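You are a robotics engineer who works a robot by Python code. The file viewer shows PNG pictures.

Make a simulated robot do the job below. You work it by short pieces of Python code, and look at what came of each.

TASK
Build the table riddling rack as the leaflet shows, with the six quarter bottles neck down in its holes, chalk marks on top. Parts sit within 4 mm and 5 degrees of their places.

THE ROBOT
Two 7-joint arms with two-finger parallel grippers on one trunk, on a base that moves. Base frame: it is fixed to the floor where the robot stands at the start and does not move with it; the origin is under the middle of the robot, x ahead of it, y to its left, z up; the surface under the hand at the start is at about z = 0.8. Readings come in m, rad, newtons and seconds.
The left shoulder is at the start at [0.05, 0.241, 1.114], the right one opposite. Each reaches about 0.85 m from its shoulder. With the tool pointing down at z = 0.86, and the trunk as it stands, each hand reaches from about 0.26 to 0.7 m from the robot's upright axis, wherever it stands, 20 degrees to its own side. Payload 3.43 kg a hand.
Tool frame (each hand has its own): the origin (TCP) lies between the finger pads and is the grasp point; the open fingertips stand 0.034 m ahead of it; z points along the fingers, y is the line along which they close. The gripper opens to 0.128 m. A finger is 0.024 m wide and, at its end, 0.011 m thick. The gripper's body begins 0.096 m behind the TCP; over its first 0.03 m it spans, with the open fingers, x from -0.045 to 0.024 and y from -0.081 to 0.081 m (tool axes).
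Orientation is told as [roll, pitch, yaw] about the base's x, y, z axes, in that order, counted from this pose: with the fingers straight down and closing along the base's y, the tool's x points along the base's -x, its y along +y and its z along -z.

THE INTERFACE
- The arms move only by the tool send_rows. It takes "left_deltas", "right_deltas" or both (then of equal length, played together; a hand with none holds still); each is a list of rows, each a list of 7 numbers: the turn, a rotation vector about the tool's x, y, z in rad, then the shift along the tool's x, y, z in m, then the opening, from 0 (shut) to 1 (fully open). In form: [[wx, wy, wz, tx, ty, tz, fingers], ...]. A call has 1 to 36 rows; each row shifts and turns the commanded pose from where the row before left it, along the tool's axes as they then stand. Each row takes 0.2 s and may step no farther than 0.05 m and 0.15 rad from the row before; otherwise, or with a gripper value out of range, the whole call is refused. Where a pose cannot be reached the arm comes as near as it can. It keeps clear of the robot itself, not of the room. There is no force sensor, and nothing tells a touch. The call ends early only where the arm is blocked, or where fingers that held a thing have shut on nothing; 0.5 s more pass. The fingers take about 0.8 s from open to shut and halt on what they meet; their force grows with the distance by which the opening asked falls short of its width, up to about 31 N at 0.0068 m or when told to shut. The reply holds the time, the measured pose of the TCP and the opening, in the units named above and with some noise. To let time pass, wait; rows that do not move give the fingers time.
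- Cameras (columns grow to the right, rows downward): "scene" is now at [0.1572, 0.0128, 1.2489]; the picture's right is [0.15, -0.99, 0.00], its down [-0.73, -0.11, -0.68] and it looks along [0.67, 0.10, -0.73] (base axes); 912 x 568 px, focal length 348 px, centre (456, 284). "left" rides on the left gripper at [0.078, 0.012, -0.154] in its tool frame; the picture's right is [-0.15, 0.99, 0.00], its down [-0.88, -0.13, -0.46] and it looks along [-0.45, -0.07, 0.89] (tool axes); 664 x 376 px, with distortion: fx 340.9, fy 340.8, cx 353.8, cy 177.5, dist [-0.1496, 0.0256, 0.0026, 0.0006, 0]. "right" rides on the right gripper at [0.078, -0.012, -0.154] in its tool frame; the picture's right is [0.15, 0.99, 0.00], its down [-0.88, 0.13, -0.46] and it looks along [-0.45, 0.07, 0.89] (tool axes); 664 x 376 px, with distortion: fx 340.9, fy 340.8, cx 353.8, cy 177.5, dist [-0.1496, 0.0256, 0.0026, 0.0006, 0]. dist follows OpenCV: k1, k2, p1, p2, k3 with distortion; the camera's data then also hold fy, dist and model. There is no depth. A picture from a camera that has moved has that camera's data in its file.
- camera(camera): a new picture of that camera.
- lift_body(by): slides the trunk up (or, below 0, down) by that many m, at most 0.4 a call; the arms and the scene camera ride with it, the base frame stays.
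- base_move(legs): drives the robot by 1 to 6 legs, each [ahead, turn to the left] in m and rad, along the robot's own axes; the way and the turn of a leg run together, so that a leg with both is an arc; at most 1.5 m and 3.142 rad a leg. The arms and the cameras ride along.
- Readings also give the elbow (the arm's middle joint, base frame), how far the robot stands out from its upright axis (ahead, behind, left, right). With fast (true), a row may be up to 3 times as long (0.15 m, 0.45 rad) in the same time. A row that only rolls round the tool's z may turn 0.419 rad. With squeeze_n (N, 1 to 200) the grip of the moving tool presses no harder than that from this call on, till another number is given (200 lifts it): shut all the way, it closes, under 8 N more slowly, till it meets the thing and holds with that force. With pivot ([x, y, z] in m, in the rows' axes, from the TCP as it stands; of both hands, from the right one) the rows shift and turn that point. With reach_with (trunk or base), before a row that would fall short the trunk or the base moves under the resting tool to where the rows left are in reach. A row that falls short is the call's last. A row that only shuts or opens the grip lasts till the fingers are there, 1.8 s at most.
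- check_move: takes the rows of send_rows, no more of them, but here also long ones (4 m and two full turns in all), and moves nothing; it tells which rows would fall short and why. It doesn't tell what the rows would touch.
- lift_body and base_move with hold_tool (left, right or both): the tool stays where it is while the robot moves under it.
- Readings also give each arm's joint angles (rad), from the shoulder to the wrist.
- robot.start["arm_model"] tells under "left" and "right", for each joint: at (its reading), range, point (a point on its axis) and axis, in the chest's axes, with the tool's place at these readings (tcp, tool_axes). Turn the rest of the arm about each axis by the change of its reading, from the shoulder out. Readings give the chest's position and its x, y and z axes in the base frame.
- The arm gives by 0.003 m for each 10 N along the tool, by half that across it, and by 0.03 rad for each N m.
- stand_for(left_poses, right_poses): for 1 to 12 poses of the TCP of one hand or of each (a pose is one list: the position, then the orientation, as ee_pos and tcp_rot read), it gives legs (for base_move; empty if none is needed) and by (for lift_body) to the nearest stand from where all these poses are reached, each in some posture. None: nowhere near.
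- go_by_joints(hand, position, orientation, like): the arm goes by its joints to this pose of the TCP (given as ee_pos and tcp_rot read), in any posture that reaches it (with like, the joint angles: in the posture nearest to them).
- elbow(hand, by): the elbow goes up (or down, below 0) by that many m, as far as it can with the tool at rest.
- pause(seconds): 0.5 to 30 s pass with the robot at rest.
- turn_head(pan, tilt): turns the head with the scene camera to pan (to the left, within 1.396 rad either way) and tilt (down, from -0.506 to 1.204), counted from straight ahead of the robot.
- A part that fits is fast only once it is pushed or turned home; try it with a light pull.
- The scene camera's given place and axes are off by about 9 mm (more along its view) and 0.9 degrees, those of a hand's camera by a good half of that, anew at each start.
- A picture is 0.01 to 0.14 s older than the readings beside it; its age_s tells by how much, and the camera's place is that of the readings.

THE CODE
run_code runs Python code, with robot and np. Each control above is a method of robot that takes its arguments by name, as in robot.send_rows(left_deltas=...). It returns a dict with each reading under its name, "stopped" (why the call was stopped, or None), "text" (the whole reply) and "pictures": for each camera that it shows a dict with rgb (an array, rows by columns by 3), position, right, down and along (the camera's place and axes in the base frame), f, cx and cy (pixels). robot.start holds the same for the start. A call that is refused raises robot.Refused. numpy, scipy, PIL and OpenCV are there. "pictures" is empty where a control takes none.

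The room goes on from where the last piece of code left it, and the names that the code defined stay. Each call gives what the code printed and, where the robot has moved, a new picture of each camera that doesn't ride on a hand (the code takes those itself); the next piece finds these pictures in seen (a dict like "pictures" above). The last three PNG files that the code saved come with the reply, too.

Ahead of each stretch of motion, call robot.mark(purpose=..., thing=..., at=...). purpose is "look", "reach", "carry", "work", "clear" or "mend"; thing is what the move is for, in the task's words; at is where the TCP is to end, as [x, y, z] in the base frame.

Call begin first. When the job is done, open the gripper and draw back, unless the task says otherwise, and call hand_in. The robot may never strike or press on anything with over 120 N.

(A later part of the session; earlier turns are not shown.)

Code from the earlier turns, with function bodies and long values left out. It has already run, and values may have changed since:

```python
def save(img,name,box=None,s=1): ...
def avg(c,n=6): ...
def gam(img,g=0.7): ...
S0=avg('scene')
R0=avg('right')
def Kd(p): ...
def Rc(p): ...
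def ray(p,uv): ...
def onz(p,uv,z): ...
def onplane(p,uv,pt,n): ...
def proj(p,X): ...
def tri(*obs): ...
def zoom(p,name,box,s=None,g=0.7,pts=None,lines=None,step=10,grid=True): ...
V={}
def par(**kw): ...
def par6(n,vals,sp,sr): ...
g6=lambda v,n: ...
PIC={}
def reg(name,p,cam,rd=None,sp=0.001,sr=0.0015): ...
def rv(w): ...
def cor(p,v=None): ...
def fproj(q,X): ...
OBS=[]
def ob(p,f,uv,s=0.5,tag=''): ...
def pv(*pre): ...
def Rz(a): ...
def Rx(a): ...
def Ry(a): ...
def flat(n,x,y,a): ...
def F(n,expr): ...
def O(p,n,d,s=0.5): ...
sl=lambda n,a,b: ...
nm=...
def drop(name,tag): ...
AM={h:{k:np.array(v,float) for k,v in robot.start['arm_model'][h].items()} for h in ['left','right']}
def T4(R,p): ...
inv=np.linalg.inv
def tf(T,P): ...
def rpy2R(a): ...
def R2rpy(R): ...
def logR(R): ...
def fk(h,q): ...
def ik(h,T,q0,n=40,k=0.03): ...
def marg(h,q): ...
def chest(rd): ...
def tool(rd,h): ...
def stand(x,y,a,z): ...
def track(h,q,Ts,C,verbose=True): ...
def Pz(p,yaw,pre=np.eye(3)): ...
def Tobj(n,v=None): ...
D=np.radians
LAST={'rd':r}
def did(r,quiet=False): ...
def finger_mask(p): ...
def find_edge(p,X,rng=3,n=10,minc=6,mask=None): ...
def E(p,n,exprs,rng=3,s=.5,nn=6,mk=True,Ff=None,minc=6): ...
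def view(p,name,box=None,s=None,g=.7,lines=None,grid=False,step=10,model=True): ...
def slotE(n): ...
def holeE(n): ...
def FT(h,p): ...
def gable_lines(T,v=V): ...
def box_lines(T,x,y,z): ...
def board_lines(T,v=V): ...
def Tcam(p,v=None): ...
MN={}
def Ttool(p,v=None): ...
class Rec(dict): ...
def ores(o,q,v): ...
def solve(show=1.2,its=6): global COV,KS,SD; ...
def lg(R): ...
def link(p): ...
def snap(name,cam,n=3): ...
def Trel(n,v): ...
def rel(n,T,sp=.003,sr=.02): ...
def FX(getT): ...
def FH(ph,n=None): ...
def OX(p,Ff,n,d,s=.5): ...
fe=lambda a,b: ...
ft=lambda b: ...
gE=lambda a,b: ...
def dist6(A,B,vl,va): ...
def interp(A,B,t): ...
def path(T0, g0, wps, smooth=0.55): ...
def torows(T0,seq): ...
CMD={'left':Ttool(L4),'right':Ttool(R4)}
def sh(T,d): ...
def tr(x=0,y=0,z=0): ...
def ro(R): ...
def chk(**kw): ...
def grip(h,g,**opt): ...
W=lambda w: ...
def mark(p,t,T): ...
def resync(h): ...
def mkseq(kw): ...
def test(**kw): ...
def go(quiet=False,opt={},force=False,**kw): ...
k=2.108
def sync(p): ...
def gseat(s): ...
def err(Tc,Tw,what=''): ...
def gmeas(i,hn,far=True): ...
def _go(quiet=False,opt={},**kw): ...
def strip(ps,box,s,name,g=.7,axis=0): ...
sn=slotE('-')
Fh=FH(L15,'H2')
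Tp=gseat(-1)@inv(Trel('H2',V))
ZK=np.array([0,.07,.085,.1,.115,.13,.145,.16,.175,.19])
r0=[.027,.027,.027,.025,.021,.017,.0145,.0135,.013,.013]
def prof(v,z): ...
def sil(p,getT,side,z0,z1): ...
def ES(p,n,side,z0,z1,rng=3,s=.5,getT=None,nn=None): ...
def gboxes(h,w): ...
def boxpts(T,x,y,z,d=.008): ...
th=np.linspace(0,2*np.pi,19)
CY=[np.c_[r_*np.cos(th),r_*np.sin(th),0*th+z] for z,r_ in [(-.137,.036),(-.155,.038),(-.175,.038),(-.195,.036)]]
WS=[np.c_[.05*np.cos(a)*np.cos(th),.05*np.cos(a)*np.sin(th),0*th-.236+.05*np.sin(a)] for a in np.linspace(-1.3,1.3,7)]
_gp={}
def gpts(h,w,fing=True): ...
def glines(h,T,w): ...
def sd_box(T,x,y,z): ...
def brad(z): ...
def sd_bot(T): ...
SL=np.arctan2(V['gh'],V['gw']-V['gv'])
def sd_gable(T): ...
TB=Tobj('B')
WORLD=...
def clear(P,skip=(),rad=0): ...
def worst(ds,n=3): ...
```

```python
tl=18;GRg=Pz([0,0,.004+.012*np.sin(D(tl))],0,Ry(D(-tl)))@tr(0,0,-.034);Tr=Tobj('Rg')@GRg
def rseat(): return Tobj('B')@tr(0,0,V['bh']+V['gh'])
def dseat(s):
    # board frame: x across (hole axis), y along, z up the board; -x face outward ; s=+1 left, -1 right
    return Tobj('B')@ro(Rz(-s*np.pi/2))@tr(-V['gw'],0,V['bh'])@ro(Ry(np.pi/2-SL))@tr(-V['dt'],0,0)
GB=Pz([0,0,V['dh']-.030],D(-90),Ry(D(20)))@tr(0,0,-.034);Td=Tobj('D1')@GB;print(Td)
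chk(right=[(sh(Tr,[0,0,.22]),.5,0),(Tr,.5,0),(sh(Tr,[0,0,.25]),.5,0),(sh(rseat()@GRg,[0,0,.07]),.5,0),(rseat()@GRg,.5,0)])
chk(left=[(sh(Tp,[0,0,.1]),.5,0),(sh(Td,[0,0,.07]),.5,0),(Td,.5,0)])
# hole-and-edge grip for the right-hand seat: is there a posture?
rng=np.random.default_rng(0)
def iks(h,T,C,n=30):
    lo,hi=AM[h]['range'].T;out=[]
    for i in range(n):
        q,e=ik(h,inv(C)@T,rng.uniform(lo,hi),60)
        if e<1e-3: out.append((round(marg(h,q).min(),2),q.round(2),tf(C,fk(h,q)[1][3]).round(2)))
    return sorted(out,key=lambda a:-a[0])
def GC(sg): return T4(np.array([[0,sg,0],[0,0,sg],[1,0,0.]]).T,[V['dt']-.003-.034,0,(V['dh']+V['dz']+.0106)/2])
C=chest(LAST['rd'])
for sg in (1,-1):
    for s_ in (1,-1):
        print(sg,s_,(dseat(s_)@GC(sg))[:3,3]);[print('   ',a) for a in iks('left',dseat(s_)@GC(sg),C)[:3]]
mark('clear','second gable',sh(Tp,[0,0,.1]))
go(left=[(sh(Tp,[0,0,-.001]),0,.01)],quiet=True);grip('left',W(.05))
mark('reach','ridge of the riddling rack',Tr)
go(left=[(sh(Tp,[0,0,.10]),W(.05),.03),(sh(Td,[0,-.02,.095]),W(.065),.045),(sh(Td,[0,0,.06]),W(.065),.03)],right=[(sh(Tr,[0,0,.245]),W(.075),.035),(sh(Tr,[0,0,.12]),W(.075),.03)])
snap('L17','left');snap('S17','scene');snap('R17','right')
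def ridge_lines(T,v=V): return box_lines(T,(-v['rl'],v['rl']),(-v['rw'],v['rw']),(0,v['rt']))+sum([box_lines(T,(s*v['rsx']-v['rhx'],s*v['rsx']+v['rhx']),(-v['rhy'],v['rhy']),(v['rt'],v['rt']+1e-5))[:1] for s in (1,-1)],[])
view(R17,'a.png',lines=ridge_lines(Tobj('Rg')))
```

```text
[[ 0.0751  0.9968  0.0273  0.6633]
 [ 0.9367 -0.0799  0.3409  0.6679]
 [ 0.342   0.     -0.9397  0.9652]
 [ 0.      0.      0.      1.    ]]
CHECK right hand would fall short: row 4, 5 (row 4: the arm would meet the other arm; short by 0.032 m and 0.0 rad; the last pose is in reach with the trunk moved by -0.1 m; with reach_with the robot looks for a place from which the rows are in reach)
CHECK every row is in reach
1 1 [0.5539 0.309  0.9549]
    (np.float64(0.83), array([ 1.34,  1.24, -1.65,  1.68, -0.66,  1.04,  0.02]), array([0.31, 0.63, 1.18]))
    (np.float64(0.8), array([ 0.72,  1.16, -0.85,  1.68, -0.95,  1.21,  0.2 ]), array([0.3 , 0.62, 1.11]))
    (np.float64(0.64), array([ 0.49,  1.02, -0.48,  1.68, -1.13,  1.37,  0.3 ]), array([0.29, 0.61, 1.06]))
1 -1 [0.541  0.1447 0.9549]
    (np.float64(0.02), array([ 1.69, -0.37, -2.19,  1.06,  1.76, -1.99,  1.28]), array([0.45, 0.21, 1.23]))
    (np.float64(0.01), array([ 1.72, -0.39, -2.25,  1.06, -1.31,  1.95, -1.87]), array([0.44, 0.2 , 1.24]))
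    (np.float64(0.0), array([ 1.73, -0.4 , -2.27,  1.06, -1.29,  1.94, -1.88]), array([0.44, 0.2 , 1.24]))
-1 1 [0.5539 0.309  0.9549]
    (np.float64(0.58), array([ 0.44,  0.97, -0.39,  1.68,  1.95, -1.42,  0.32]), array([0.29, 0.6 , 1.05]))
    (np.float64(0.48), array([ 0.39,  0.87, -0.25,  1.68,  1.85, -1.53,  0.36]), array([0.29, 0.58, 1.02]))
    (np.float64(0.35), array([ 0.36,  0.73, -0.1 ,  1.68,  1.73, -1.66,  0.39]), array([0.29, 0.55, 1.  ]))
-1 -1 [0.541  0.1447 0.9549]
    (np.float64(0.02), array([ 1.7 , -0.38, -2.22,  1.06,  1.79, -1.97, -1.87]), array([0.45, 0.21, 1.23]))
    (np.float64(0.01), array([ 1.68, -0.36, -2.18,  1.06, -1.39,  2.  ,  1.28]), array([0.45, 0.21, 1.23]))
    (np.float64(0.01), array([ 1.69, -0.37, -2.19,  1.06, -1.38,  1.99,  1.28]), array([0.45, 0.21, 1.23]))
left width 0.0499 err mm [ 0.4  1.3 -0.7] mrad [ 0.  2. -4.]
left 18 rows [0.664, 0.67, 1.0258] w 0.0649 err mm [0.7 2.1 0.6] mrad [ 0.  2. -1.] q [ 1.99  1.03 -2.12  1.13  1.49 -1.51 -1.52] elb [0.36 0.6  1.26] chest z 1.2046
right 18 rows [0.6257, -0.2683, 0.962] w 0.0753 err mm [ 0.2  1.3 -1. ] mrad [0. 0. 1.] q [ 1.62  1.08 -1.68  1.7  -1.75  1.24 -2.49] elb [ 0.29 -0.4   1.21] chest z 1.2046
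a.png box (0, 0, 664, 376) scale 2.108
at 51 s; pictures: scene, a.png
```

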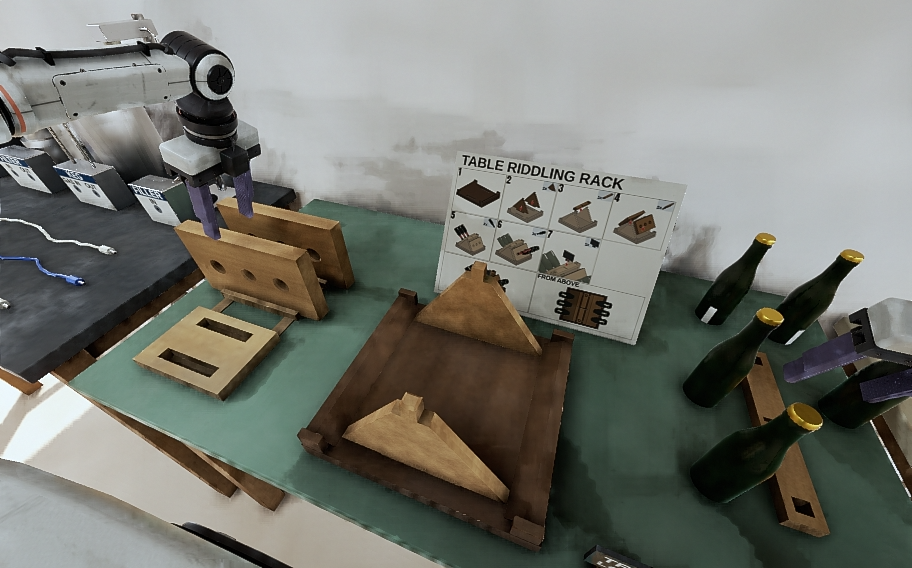

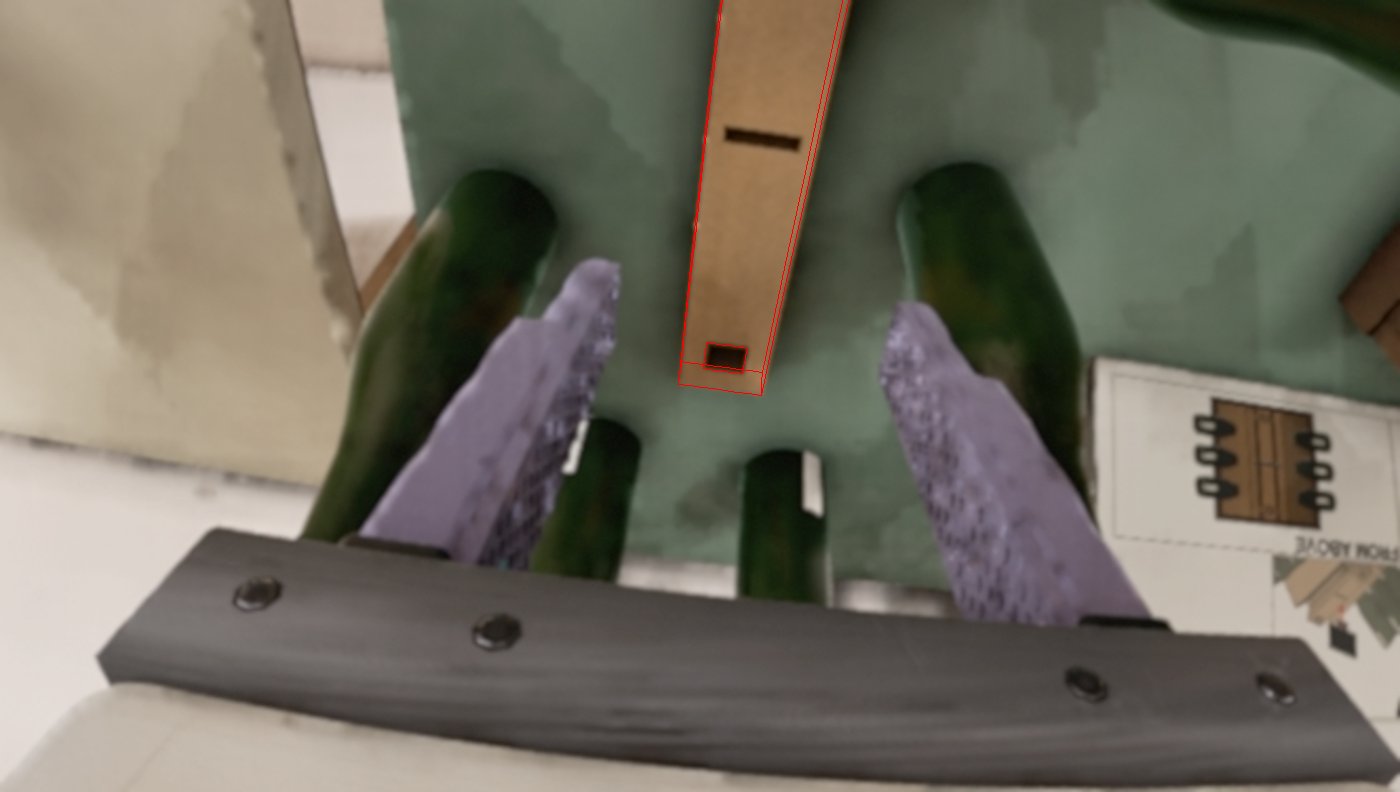

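```python
par(rsw=(.0025,.001))
rsE=["[(-rsw,-rsl,rt),(-rsw,rsl,rt)]","[(rsw,-rsl,rt),(rsw,rsl,rt)]"]
E(R17,'Rg',holeE('+')+["[(-.04,-rw,rt),(rl,-rw,rt)]","[(-.04,rw,rt),(rl,rw,rt)]","[(rl,-rw,rt),(rl,rw,rt)]"]+rsE,2.5,.45)
O(R17,'Rg',{'(0,-rsl,rt)':(724/k-.5,134/k-.5),'(0,rsl,rt)':(800/k-.5,145/k-.5)},.6)
solve();sync(R17);pv('r','Rg');Tr=Tobj('Rg')@GRg
go(right=[(sh(Tr,[0,0,.03]),W(.07),.03),(Tr,W(.065),.015)])
grip('right',0)
snap('R18','right')
view(R18,'a.png',lines=ridge_lines(Tobj('Rg')))
def tenon_lines(T): return box_lines(T,(-.009,.009),(-.01,.01),(V['gz']+V['gh'],V['gz']+V['gh']+.02))+box_lines(T,(-.006,.006),(-.007,.007),(V['gz']+V['gh']+V['gn'],V['gz']+V['gh']+V['gn']+1e-5))[:1]
LL=gable_lines(gseat(1))+gable_lines(gseat(-1))+tenon_lines(gseat(1))+tenon_lines(gseat(-1))
view(S17,'b.png',(450,250,510,295),lines=LL,s=12);view(S17,'c.png',(380,385,445,435),lines=LL,s=12)
```

```text
rms 0.327 its 6
  big S0 T5:(0,0,ch) [712.7 114.7] [1.2 0.6]
  big S0 ST1:10.01 [723.8 415.5] [ 0.1  0.2  0.   0.1 -0.2  1.3  1.5  0.9 -0.   0.8 -0.2 -0.3]
  big S4 ST2:10.01 [737.  494.1] [-0.3 -0.2 -0.2  1.2  1.2  0.5  0.4  0.6  0.4  0.3 -0.6]
  big L4 ST2:-10.01 [111.1 156.1] [0.2 0.2 1.3 0.2 0.4 0.3 0.2 0.1]
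  big R0 ST3:-10.01 [309.7 195. ] [0.2 0.  0.3 1.  1.2 0.9 0.8 0.8]
rl=0.1453(0.4)  rw=0.0222(0.2)  rt=0.0174(0.6)  rhx=0.0092(0.1)  rhy=0.0102(0.1)  rsx=0.1220(0.3)  rsl=0.0152(0.3)  rsw=0.0034(0.2)
Rg_x=0.6357(0.6)  Rg_y=-0.2699(0.5)  Rg_a=-0.0671(1.4)
right 7 rows [0.6256, -0.271, 0.8427] w 0.0652 err mm [ 0.4 -1.8 -0.3] mrad [-0. -7.  1.] q [ 1.38  1.02 -1.75  1.6  -1.9   0.98 -2.44] elb [ 0.3  -0.39  1.17] chest z 1.2046
right width 0.0439 err mm [ 0.4 -1.7 -0.5] mrad [ 0. -7.  1.]
a.png box (0, 0, 664, 376) scale 2.108
b.png box (450, 250, 510, 295) scale 12
c.png box (380, 385, 445, 435) scale 12
at 54 s; pictures: scene, a.png, b.png, c.png
```

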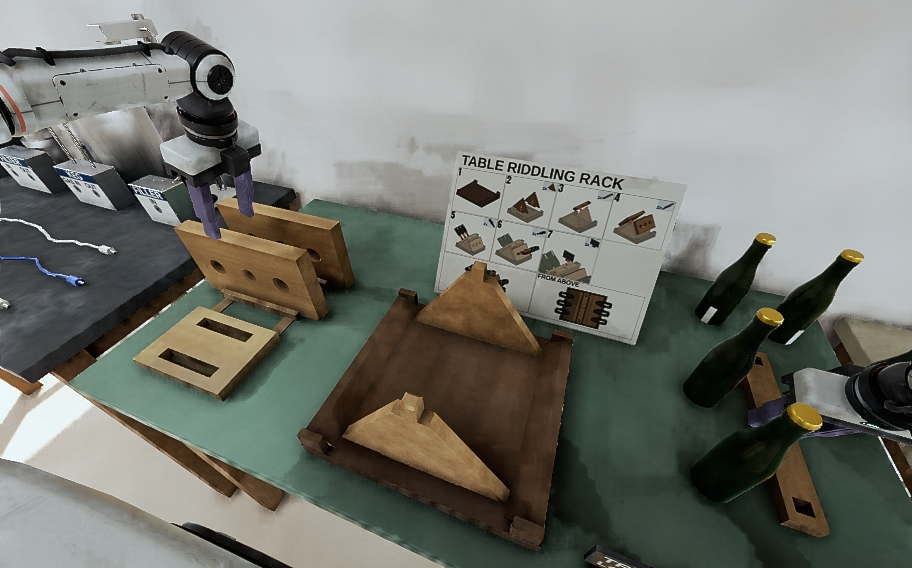

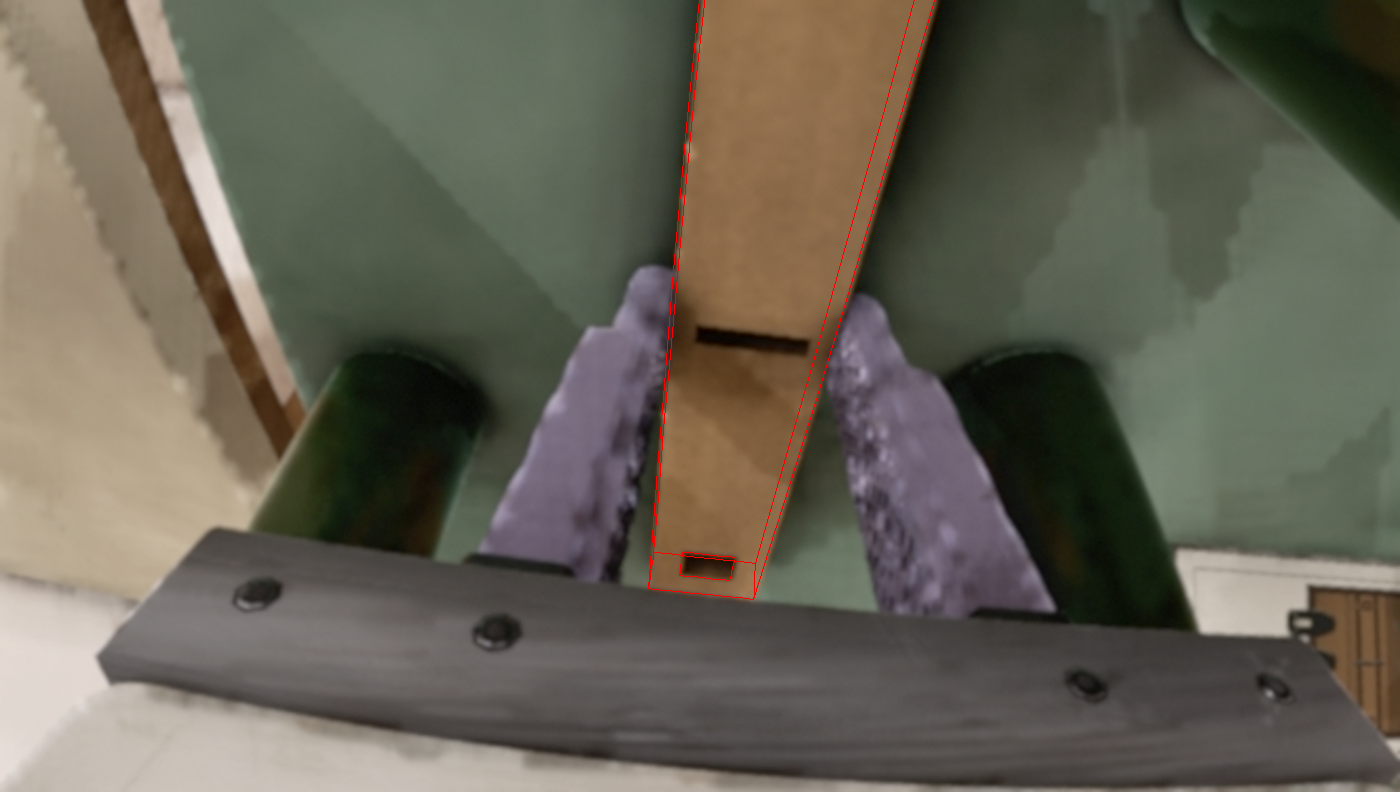

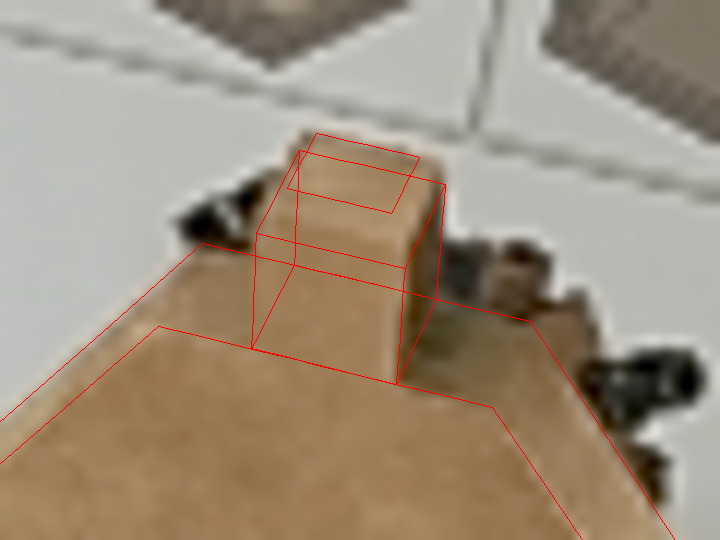

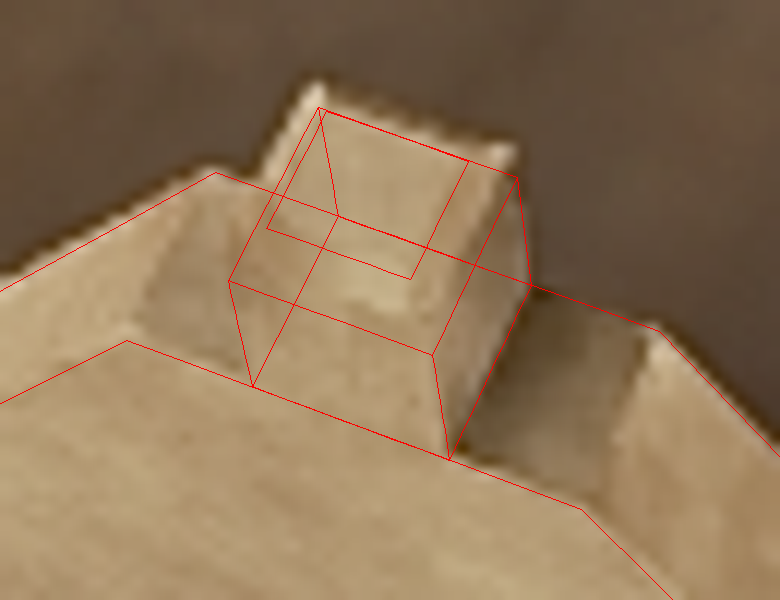

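```python
OBS[:]=[(o[:3]+(o[3]*2,)+o[4:]) if o[4].startswith('ST') else o for o in OBS]
rel('HR',inv(Ttool(R18))@Tobj('Rg'),.0015,.01)
Tq=rseat()@inv(Trel('HR',V));A=CMD['right'].copy()
mark('carry','ridge onto the gable tenons',Tq)
go(right=[(sh(A,[0,0,.03]),0,.015),(sh(A,[0,0,.245]),0,.035),(sh(Tq,[0,-.02,.07]),0,.04),(sh(Tq,[0,0,.04]),0,.02)])
snap('R19','right');snap('S19','scene')
LL=gable_lines(gseat(1))+gable_lines(gseat(-1))+tenon_lines(gseat(1))+tenon_lines(gseat(-1))+ridge_lines(Ttool(R19)@Trel('HR',V))
view(R19,'a.png',lines=LL);view(S19,'b.png',(330,220,570,510),lines=LL)
```

```text
right 25 rows [0.5373, 0.2264, 1.0556] w 0.0439 err mm [-0.2 -1.7  0.1] mrad [-3. -1. -4.] q [ 1.84 -0.19 -1.59  1.43 -1.62  1.56 -1.5 ] elb [ 0.44 -0.07  1.29] chest z 1.2049
a.png box (0, 0, 664, 376) scale 2.108
b.png box (330, 220, 570, 510) scale 3.621
at 59 s; pictures: scene, a.png, b.png
```

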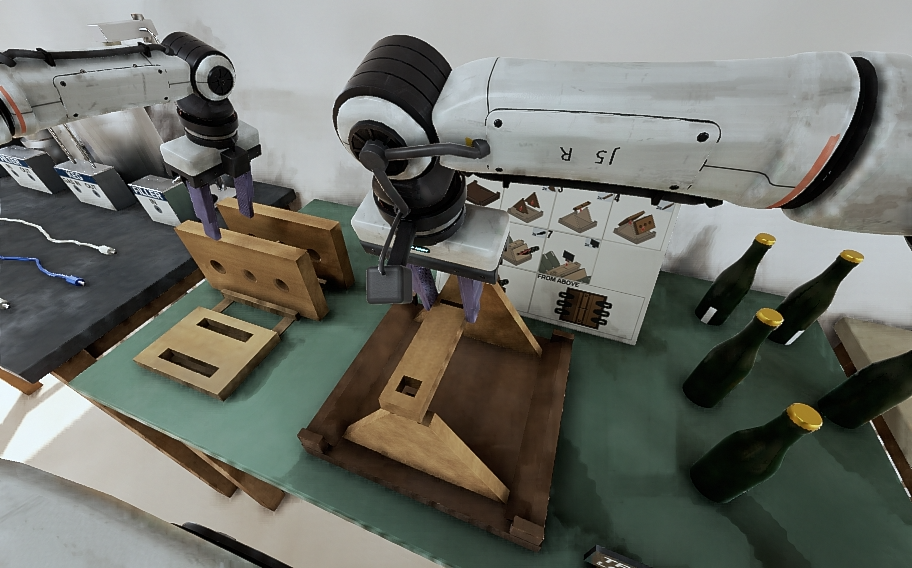

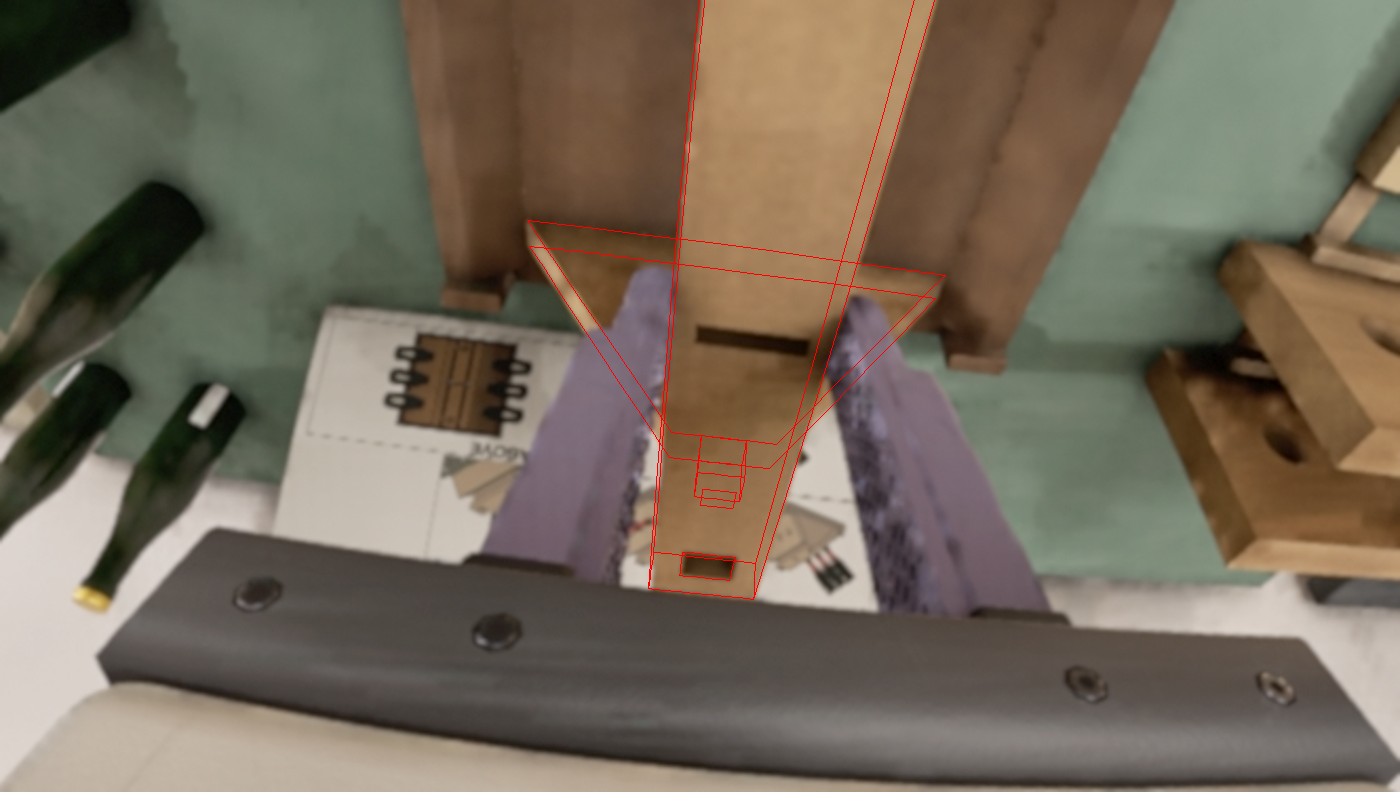

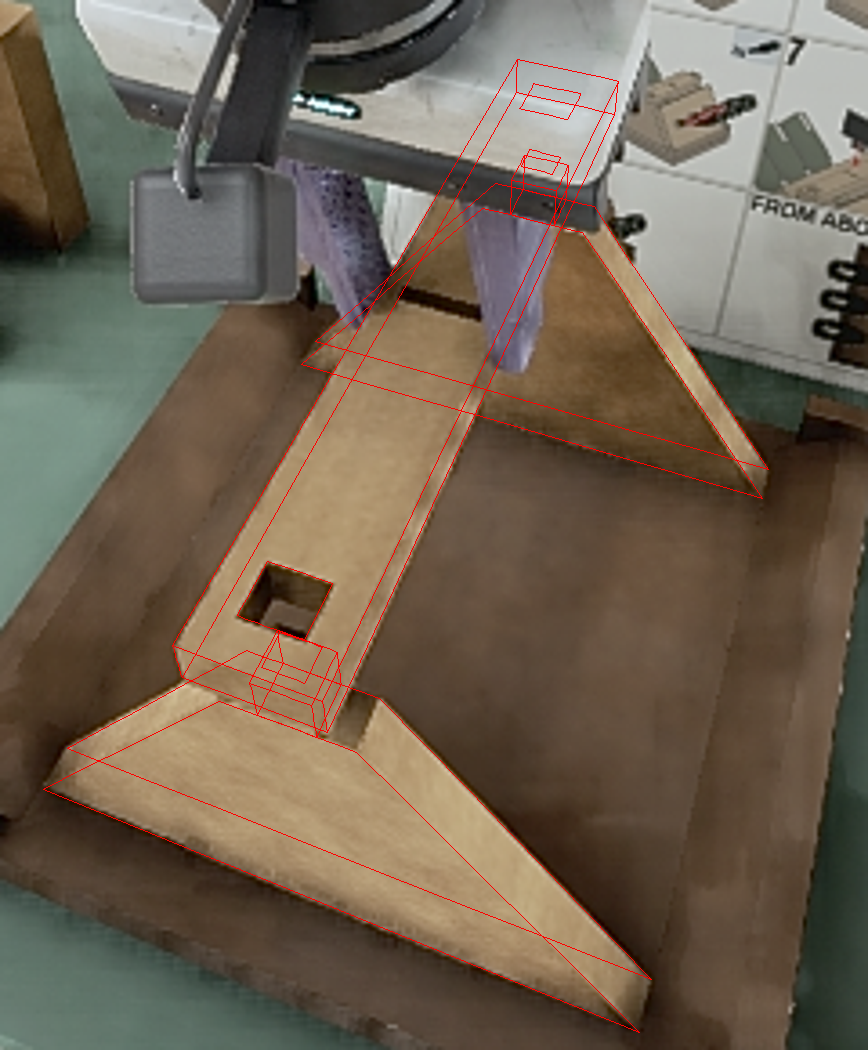

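```python
rel('GF',np.eye(4),[.0004,.0004,.0002],[.002,.012,.004]);rel('GN',np.eye(4),[.0004,.0004,.0002],[.002,.012,.004])
TGF=lambda v:Tobj('B',v)@tr(v['bsx'],0,v['bh']-v['gz'])@Trel('GF',v);TGN=lambda v:Tobj('B',v)@tr(-v['bsx'],0,v['bh']-v['gz'])@Trel('GN',v)
gbot="[(-gt,-gw,gz),(-gt,gw,gz)]"
E(S17,'GF',[gE('+','-'),gE('+','+'),gbot],2,.5,Ff=FX(TGF));E(S17,'GN',[gE('+','-'),gE('+','+'),gbot],2,.5,Ff=FX(TGN))
def rmeas(i):
    r_=PIC.get(f'R{i}') or snap(f'R{i}','right');s_=PIC.get(f'S{i}') or snap(f'S{i}','scene');Fh=FH(r_,'HR')
    E(s_,'GF',["[(gt,-gw,gz),(gt,-.3*gw-.7*gv,gz+.7*gh)]"],2,.5,Ff=FX(TGF));E(s_,'GN',[gE('+','-'),"[(gt,gw,gz),(gt,.4*gw+.6*gv,gz+.6*gh)]",gbot],2,.5,Ff=FX(TGN))
    E(s_,'HR',holeE('-')+["[(-rl,rw,rt),(-.05,rw,rt)]","[(-.11,-rw,0),(-.05,-rw,0)]"],2.5,.4,Ff=Fh)
    E(r_,'HR',holeE('+')+["[(-.08,-rw,rt),(-.02,-rw,rt)]","[(-.08,rw,rt),(-.02,rw,rt)]"]+rsE,2.5,.5,Ff=Fh)
    E(r_,'GF',["[(gt,-gw,gz),(gt,-.5*gw-.5*gv,gz+.5*gh)]","[(gt,.8*gw+.2*gv,gz+.2*gh),(gt,.6*gw+.4*gv,gz+.4*gh)]"],2,.6,Ff=FX(TGF))
    E(r_,'B',["[(bpo,-bpY,bph),(bpo,-bpy,bph)]","[(bpo,bpY,bph),(bpo,bpy,bph)]"],2,.6)
    solve(2);T=Ttool(r_)@Trel('HR',V);err(T,rseat(),'ridge vs seat')
    for s,g in ((1,TGF),(-1,TGN)): print('hole - tenon',s,((tf(T,[s*V['rsx'],0,0])-tf(g(V),[0,0,V['gz']+V['gh']+V['gn']]))*1e3).round(1))
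rmeas(19);pv('HR','GF','GN')
view(S19,'b.png',(360,350,470,445))
```

```text
rms 0.322 its 3
ridge vs seat off mm [ 0.3 -1.5 39.6] mrad [-2.6 -3.1 -2.8]
hole - tenon 1 [ 0.6 -1.7 13.9]
hole - tenon -1 [-0.5 -1.4 13.1]
HR_0=-0.0000(0.7)  HR_1=0.0006(0.2)  HR_2=-0.0004(0.8)  HR_3=-0.0009(8.5)  HR_4=-0.0020(3.3)  HR_5=0.0017(2.0)
GF_0=-0.0000(0.4)  GF_1=-0.0001(0.3)  GF_2=-0.0000(0.2)  GF_3=0.0002(1.9)  GF_4=-0.0011(8.5)  GF_5=-0.0003(3.7)
GN_0=0.0001(0.3)  GN_1=0.0002(0.3)  GN_2=0.0000(0.2)  GN_3=-0.0001(1.9)  GN_4=0.0026(4.3)  GN_5=-0.0021(2.8)
b.png box (360, 350, 470, 445) scale 11.053
at 59 s; pictures: b.png
```

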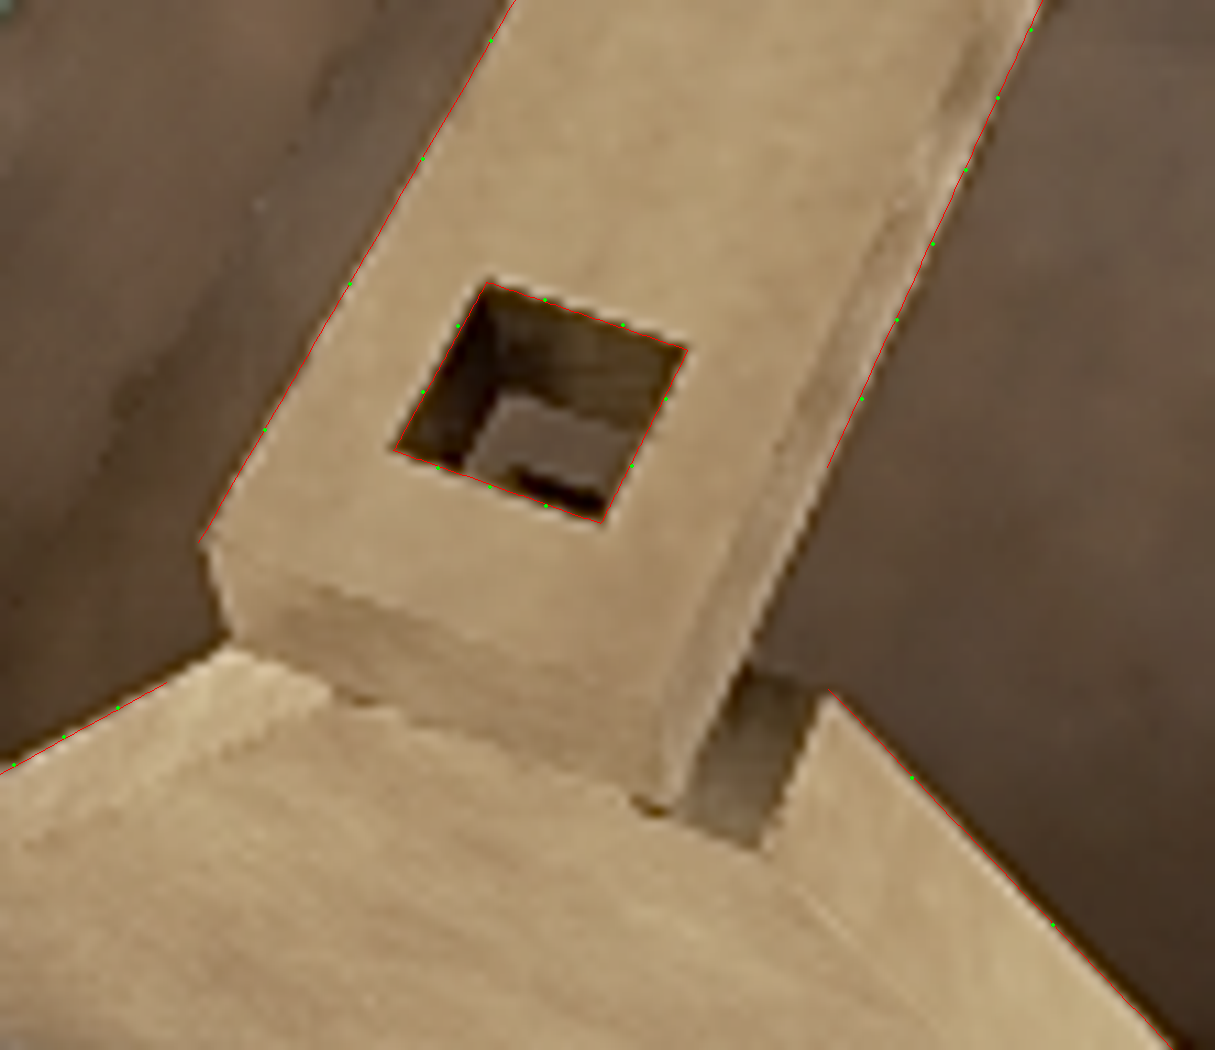

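```python
sync(R19);Tq=rseat()@tr(.0003,0,0)@inv(Trel('HR',V))
go(right=[(sh(Tq,[0,0,.031]),0,.005),(sh(Tq,[0,0,.017]),0,.004)])
rmeas(20);view(S20,'b.png',(350,340,480,445));view(R20,'a.png',(280,190,400,300))
```

```text
right 8 rows [0.5373, 0.2286, 1.0336] w 0.0439 err mm [-0.5  1.1  0.5] mrad [ 4. -0.  3.] q [ 1.8  -0.2  -1.62  1.45 -1.65  1.52 -1.49] elb [ 0.44 -0.07  1.27] chest z 1.2049
rms 0.319 its 3
ridge vs seat off mm [-1.3  0.6 16.8] mrad [ 4.2 -2.8  3.2]
hole - tenon 1 [-0.7  1.1 -8.9]
hole - tenon -1 [-2.2  0.  -9.6]
b.png box (350, 340, 480, 445) scale 10.0
a.png box (280, 190, 400, 300) scale 9.545
at 62 s; pictures: scene, b.png, a.png
```

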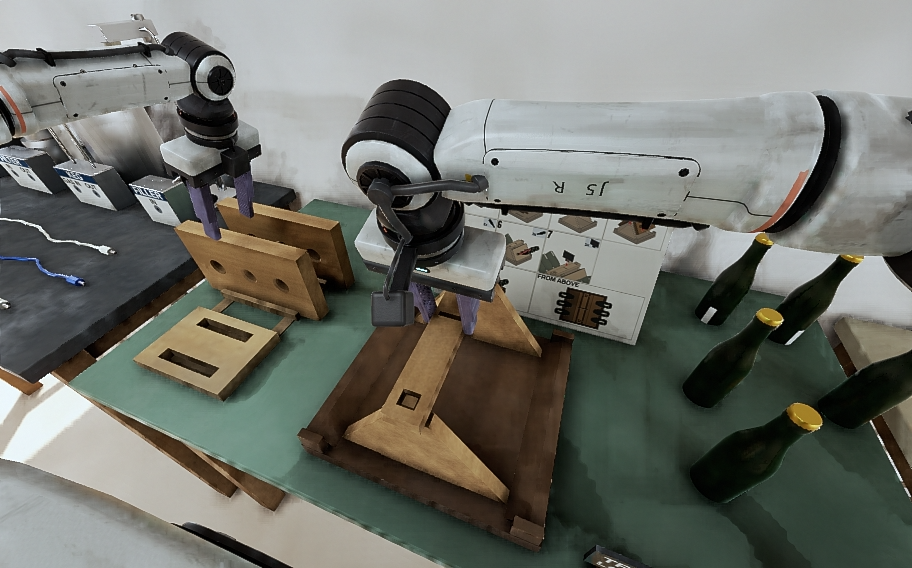

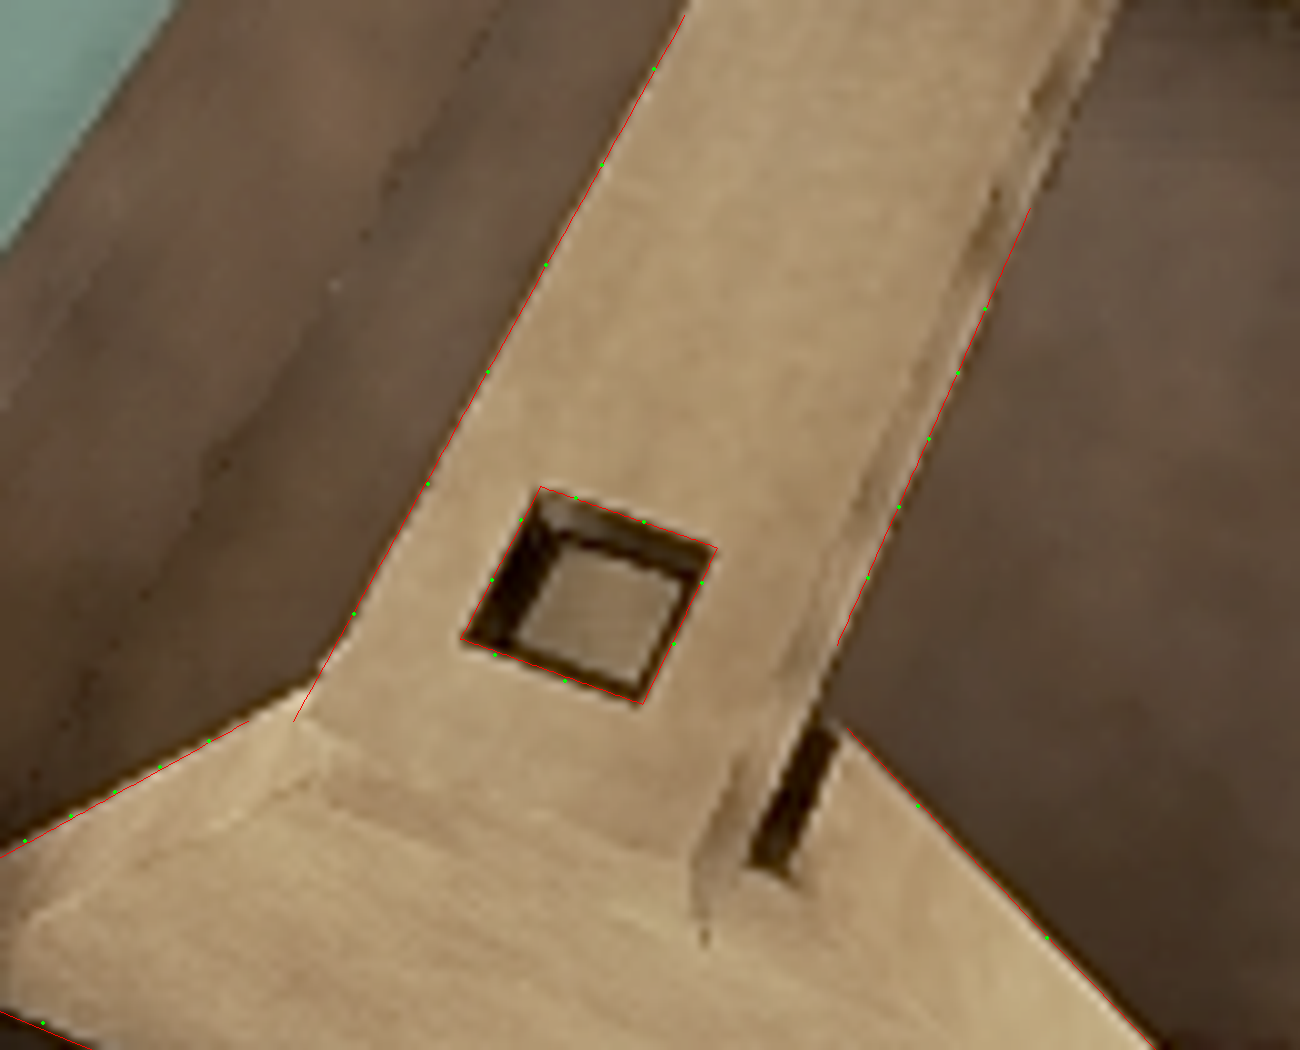

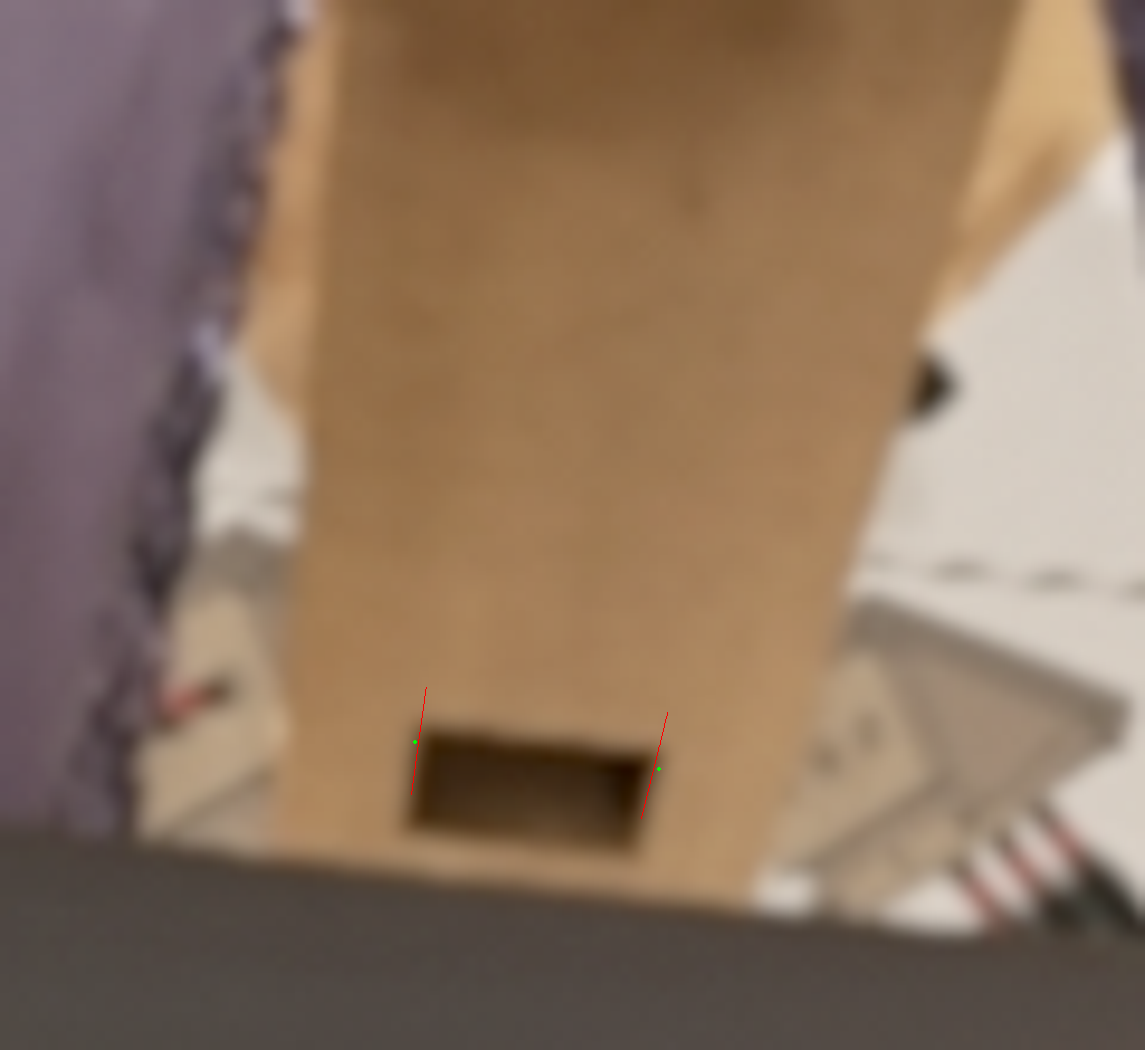

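```python
drop('R20','EHR');drop('S20','EHR');drop('S20','EGN');drop('S20','EGF')
rel('HR2',Trel('HR',V)@ro(Ry(-.035)),[.001,.0003,.001],[.005,.03,.003]);rel('GF2',np.eye(4),[.0004,.0004,.0002],[.002,.02,.004]);rel('GN2',np.eye(4),[.0004,.0004,.0002],[.002,.02,.004])
def TG(s,n): return lambda v:Tobj('B',v)@tr(s*v['bsx'],0,v['bh']-v['gz'])@Trel(n,v)
def rmeas(i,hn,gf,gn):
    r_=PIC.get(f'R{i}') or snap(f'R{i}','right');s_=PIC.get(f'S{i}') or snap(f'S{i}','scene');Fh=FH(r_,hn);Ff=FX(TG(1,gf));Fn=FX(TG(-1,gn))
    for rg in (4,2):
        E(s_,gf,["[(gt,-gw,gz),(gt,-.3*gw-.7*gv,gz+.7*gh)]"],2,.5,Ff=Ff);E(s_,gn,[gE('+','-'),"[(gt,gw,gz),(gt,.4*gw+.6*gv,gz+.6*gh)]",gbot],2,.5,Ff=Fn)
        E(s_,hn,holeE('-')+["[(-rl,rw,rt),(-.05,rw,rt)]","[(-.11,-rw,0),(-.05,-rw,0)]"],2,.4,Ff=Fh)
        E(r_,hn,holeE('+')+["[(-.08,-rw,rt),(-.02,-rw,rt)]","[(-.08,rw,rt),(-.02,rw,rt)]"]+rsE,rg,.5,Ff=Fh)
        E(r_,'B',["[(bpo,-bpY,bph),(bpo,-bpy,bph)]","[(bpo,bpY,bph),(bpo,bpy,bph)]"],2,.6)
        solve(2)
    T=Ttool(r_)@Trel(hn,V);err(T,rseat(),'ridge vs seat')
    for s,g in ((1,gf),(-1,gn)): print('hole - tenon',s,((tf(T,[s*V['rsx'],0,0])-tf(TG(s,g)(V),[0,0,V['gz']+V['gh']+V['gn']]))*1e3).round(1))
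    pv(hn,gf,gn)
rmeas(20,'HR2','GF2','GN2')
snap('L20','left');save(L20,'c.png',None,2)
strip([R19,R20],(290,230,390,300),7,'a.png',axis=1);strip([S19,S20],(440,270,560,370),5.5,'b.png',axis=1)
```

```text
rms 0.326 its 3
  big R20 EHR2:[(+rsx+rhx,-rhy,rt),(+rsx+rhx,rhy,rt)] [326.7 277.4] [-0.4  3.3]
rms 0.317 its 2
ridge vs seat off mm [-0.4  0.8 17.2] mrad [  4.3 -32.    0.6]
hole - tenon 1 [ 1.1  0.7 -5. ]
hole - tenon -1 [ -0.1   0.6 -12.8]
HR2_0=0.0002(0.6)  HR2_1=-0.0000(0.1)  HR2_2=0.0002(0.6)  HR2_3=0.0001(4.7)  HR2_4=0.0050(3.1)  HR2_5=-0.0021(1.6)
GF2_0=-0.0000(0.4)  GF2_1=0.0000(0.4)  GF2_2=-0.0000(0.2)  GF2_3=-0.0000(2.0)  GF2_4=-0.0071(14.3)  GF2_5=-0.0003(3.9)
GN2_0=0.0000(0.4)  GN2_1=0.0001(0.4)  GN2_2=0.0000(0.2)  GN2_3=-0.0000(2.0)  GN2_4=-0.0023(5.8)  GN2_5=-0.0014(3.2)
at 62 s; pictures: c.png, a.png, b.png
```

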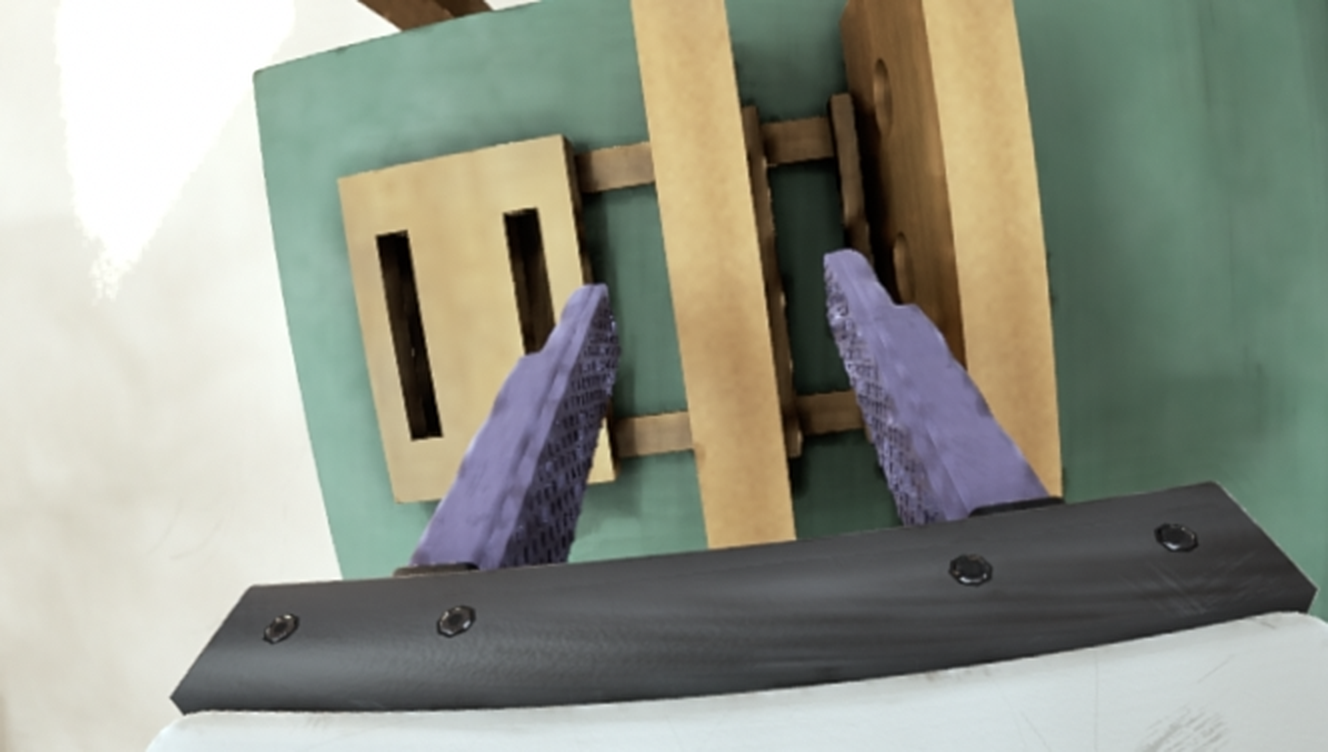

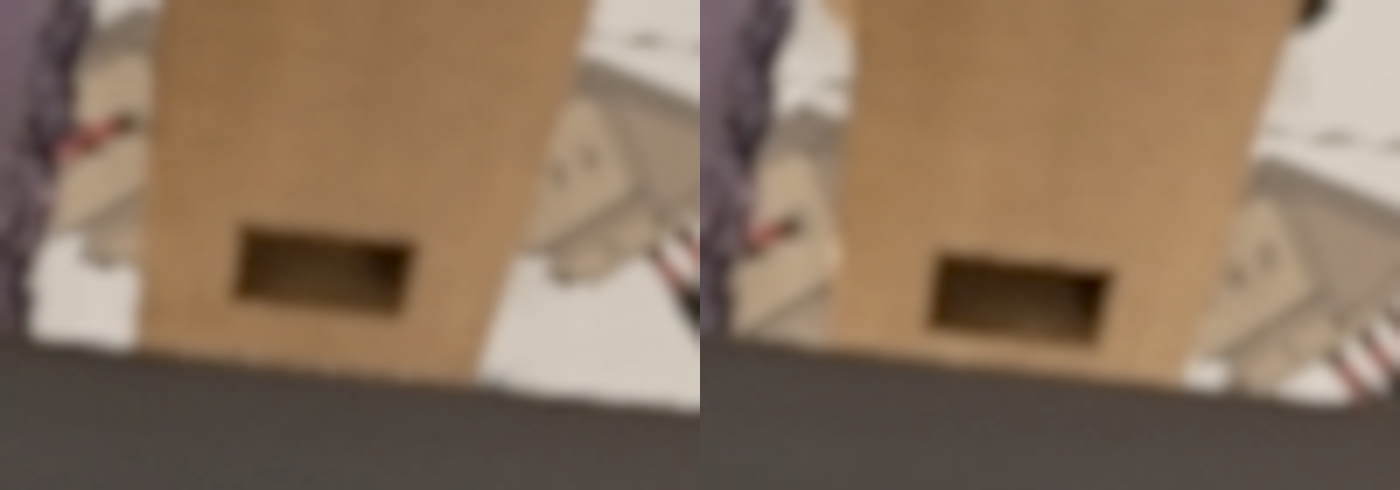

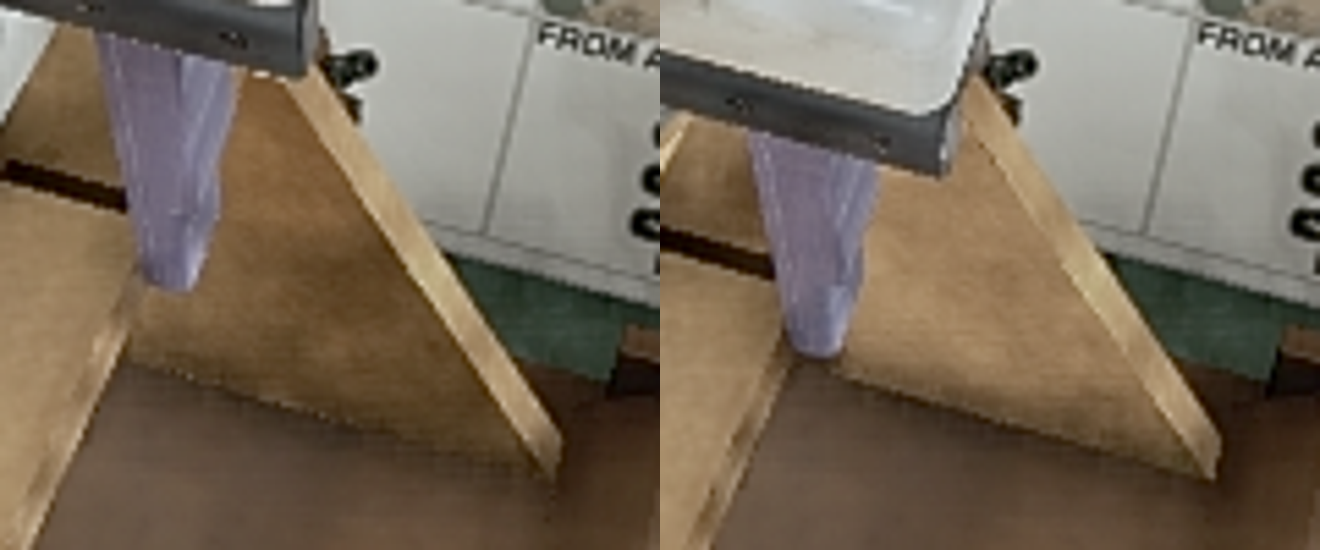

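```python
drop('R20','EHR2:[(+rsx+rhx,-rhy');sync(R20)
Tq=rseat()@tr(-.0004,0,0)@ro(Rx(.002))@inv(Trel('HR2',V))
mark('work','press the ridge home on the gables',Tq)
go(right=[(sh(Tq,[0,0,.013]),0,.002),(sh(Tq,[0,0,.008]),0,.003)])
rel('HR3',Trel('HR2',V),[.001,.0003,.001],[.005,.03,.003]);rmeas(21,'HR3','GF2','GN2')
strip([R20,R21],(290,230,390,300),7,'a.png',axis=1)
```

```text
right 7 rows [0.5383, 0.2279, 1.0248] w 0.0439 err mm [0.2 0.4 0.3] mrad [5. 3. 4.] q [ 1.78 -0.19 -1.63  1.42 -1.64  1.51 -1.52] elb [ 0.44 -0.07  1.26] chest z 1.2049
rms 0.339 its 6
  big R21 EHR3:[(+rsx+rhx,-rhy,rt),(+rsx+rhx,rhy,rt)] [326.  281.1] [2.1 2.  2.  2.1]
  big R21 EHR3:[(+rsx-rhx,-rhy,rt),(+rsx+rhx,-rhy,rt)] [325.8 271.6] [-2.9]
rms 0.33 its 3
ridge vs seat off mm [0.2 0.5 8.1] mrad [ 5.9 -8.6  2.7]
hole - tenon 1 [  2.1   0.6 -16.9]
hole - tenon -1 [  0.5   0.  -19. ]
HR3_0=-0.0000(0.5)  HR3_1=-0.0000(0.2)  HR3_2=0.0002(0.6)  HR3_3=-0.0002(4.7)  HR3_4=-0.0124(3.5)  HR3_5=-0.0013(1.9)
GF2_0=-0.0001(0.4)  GF2_1=0.0001(0.4)  GF2_2=-0.0000(0.2)  GF2_3=-0.0000(2.0)  GF2_4=-0.0093(12.4)  GF2_5=-0.0005(3.9)
GN2_0=-0.0000(0.3)  GN2_1=0.0001(0.3)  GN2_2=0.0000(0.2)  GN2_3=0.0000(2.0)  GN2_4=-0.0015(4.6)  GN2_5=-0.0013(2.8)
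at 63 s; pictures: scene, a.png
```

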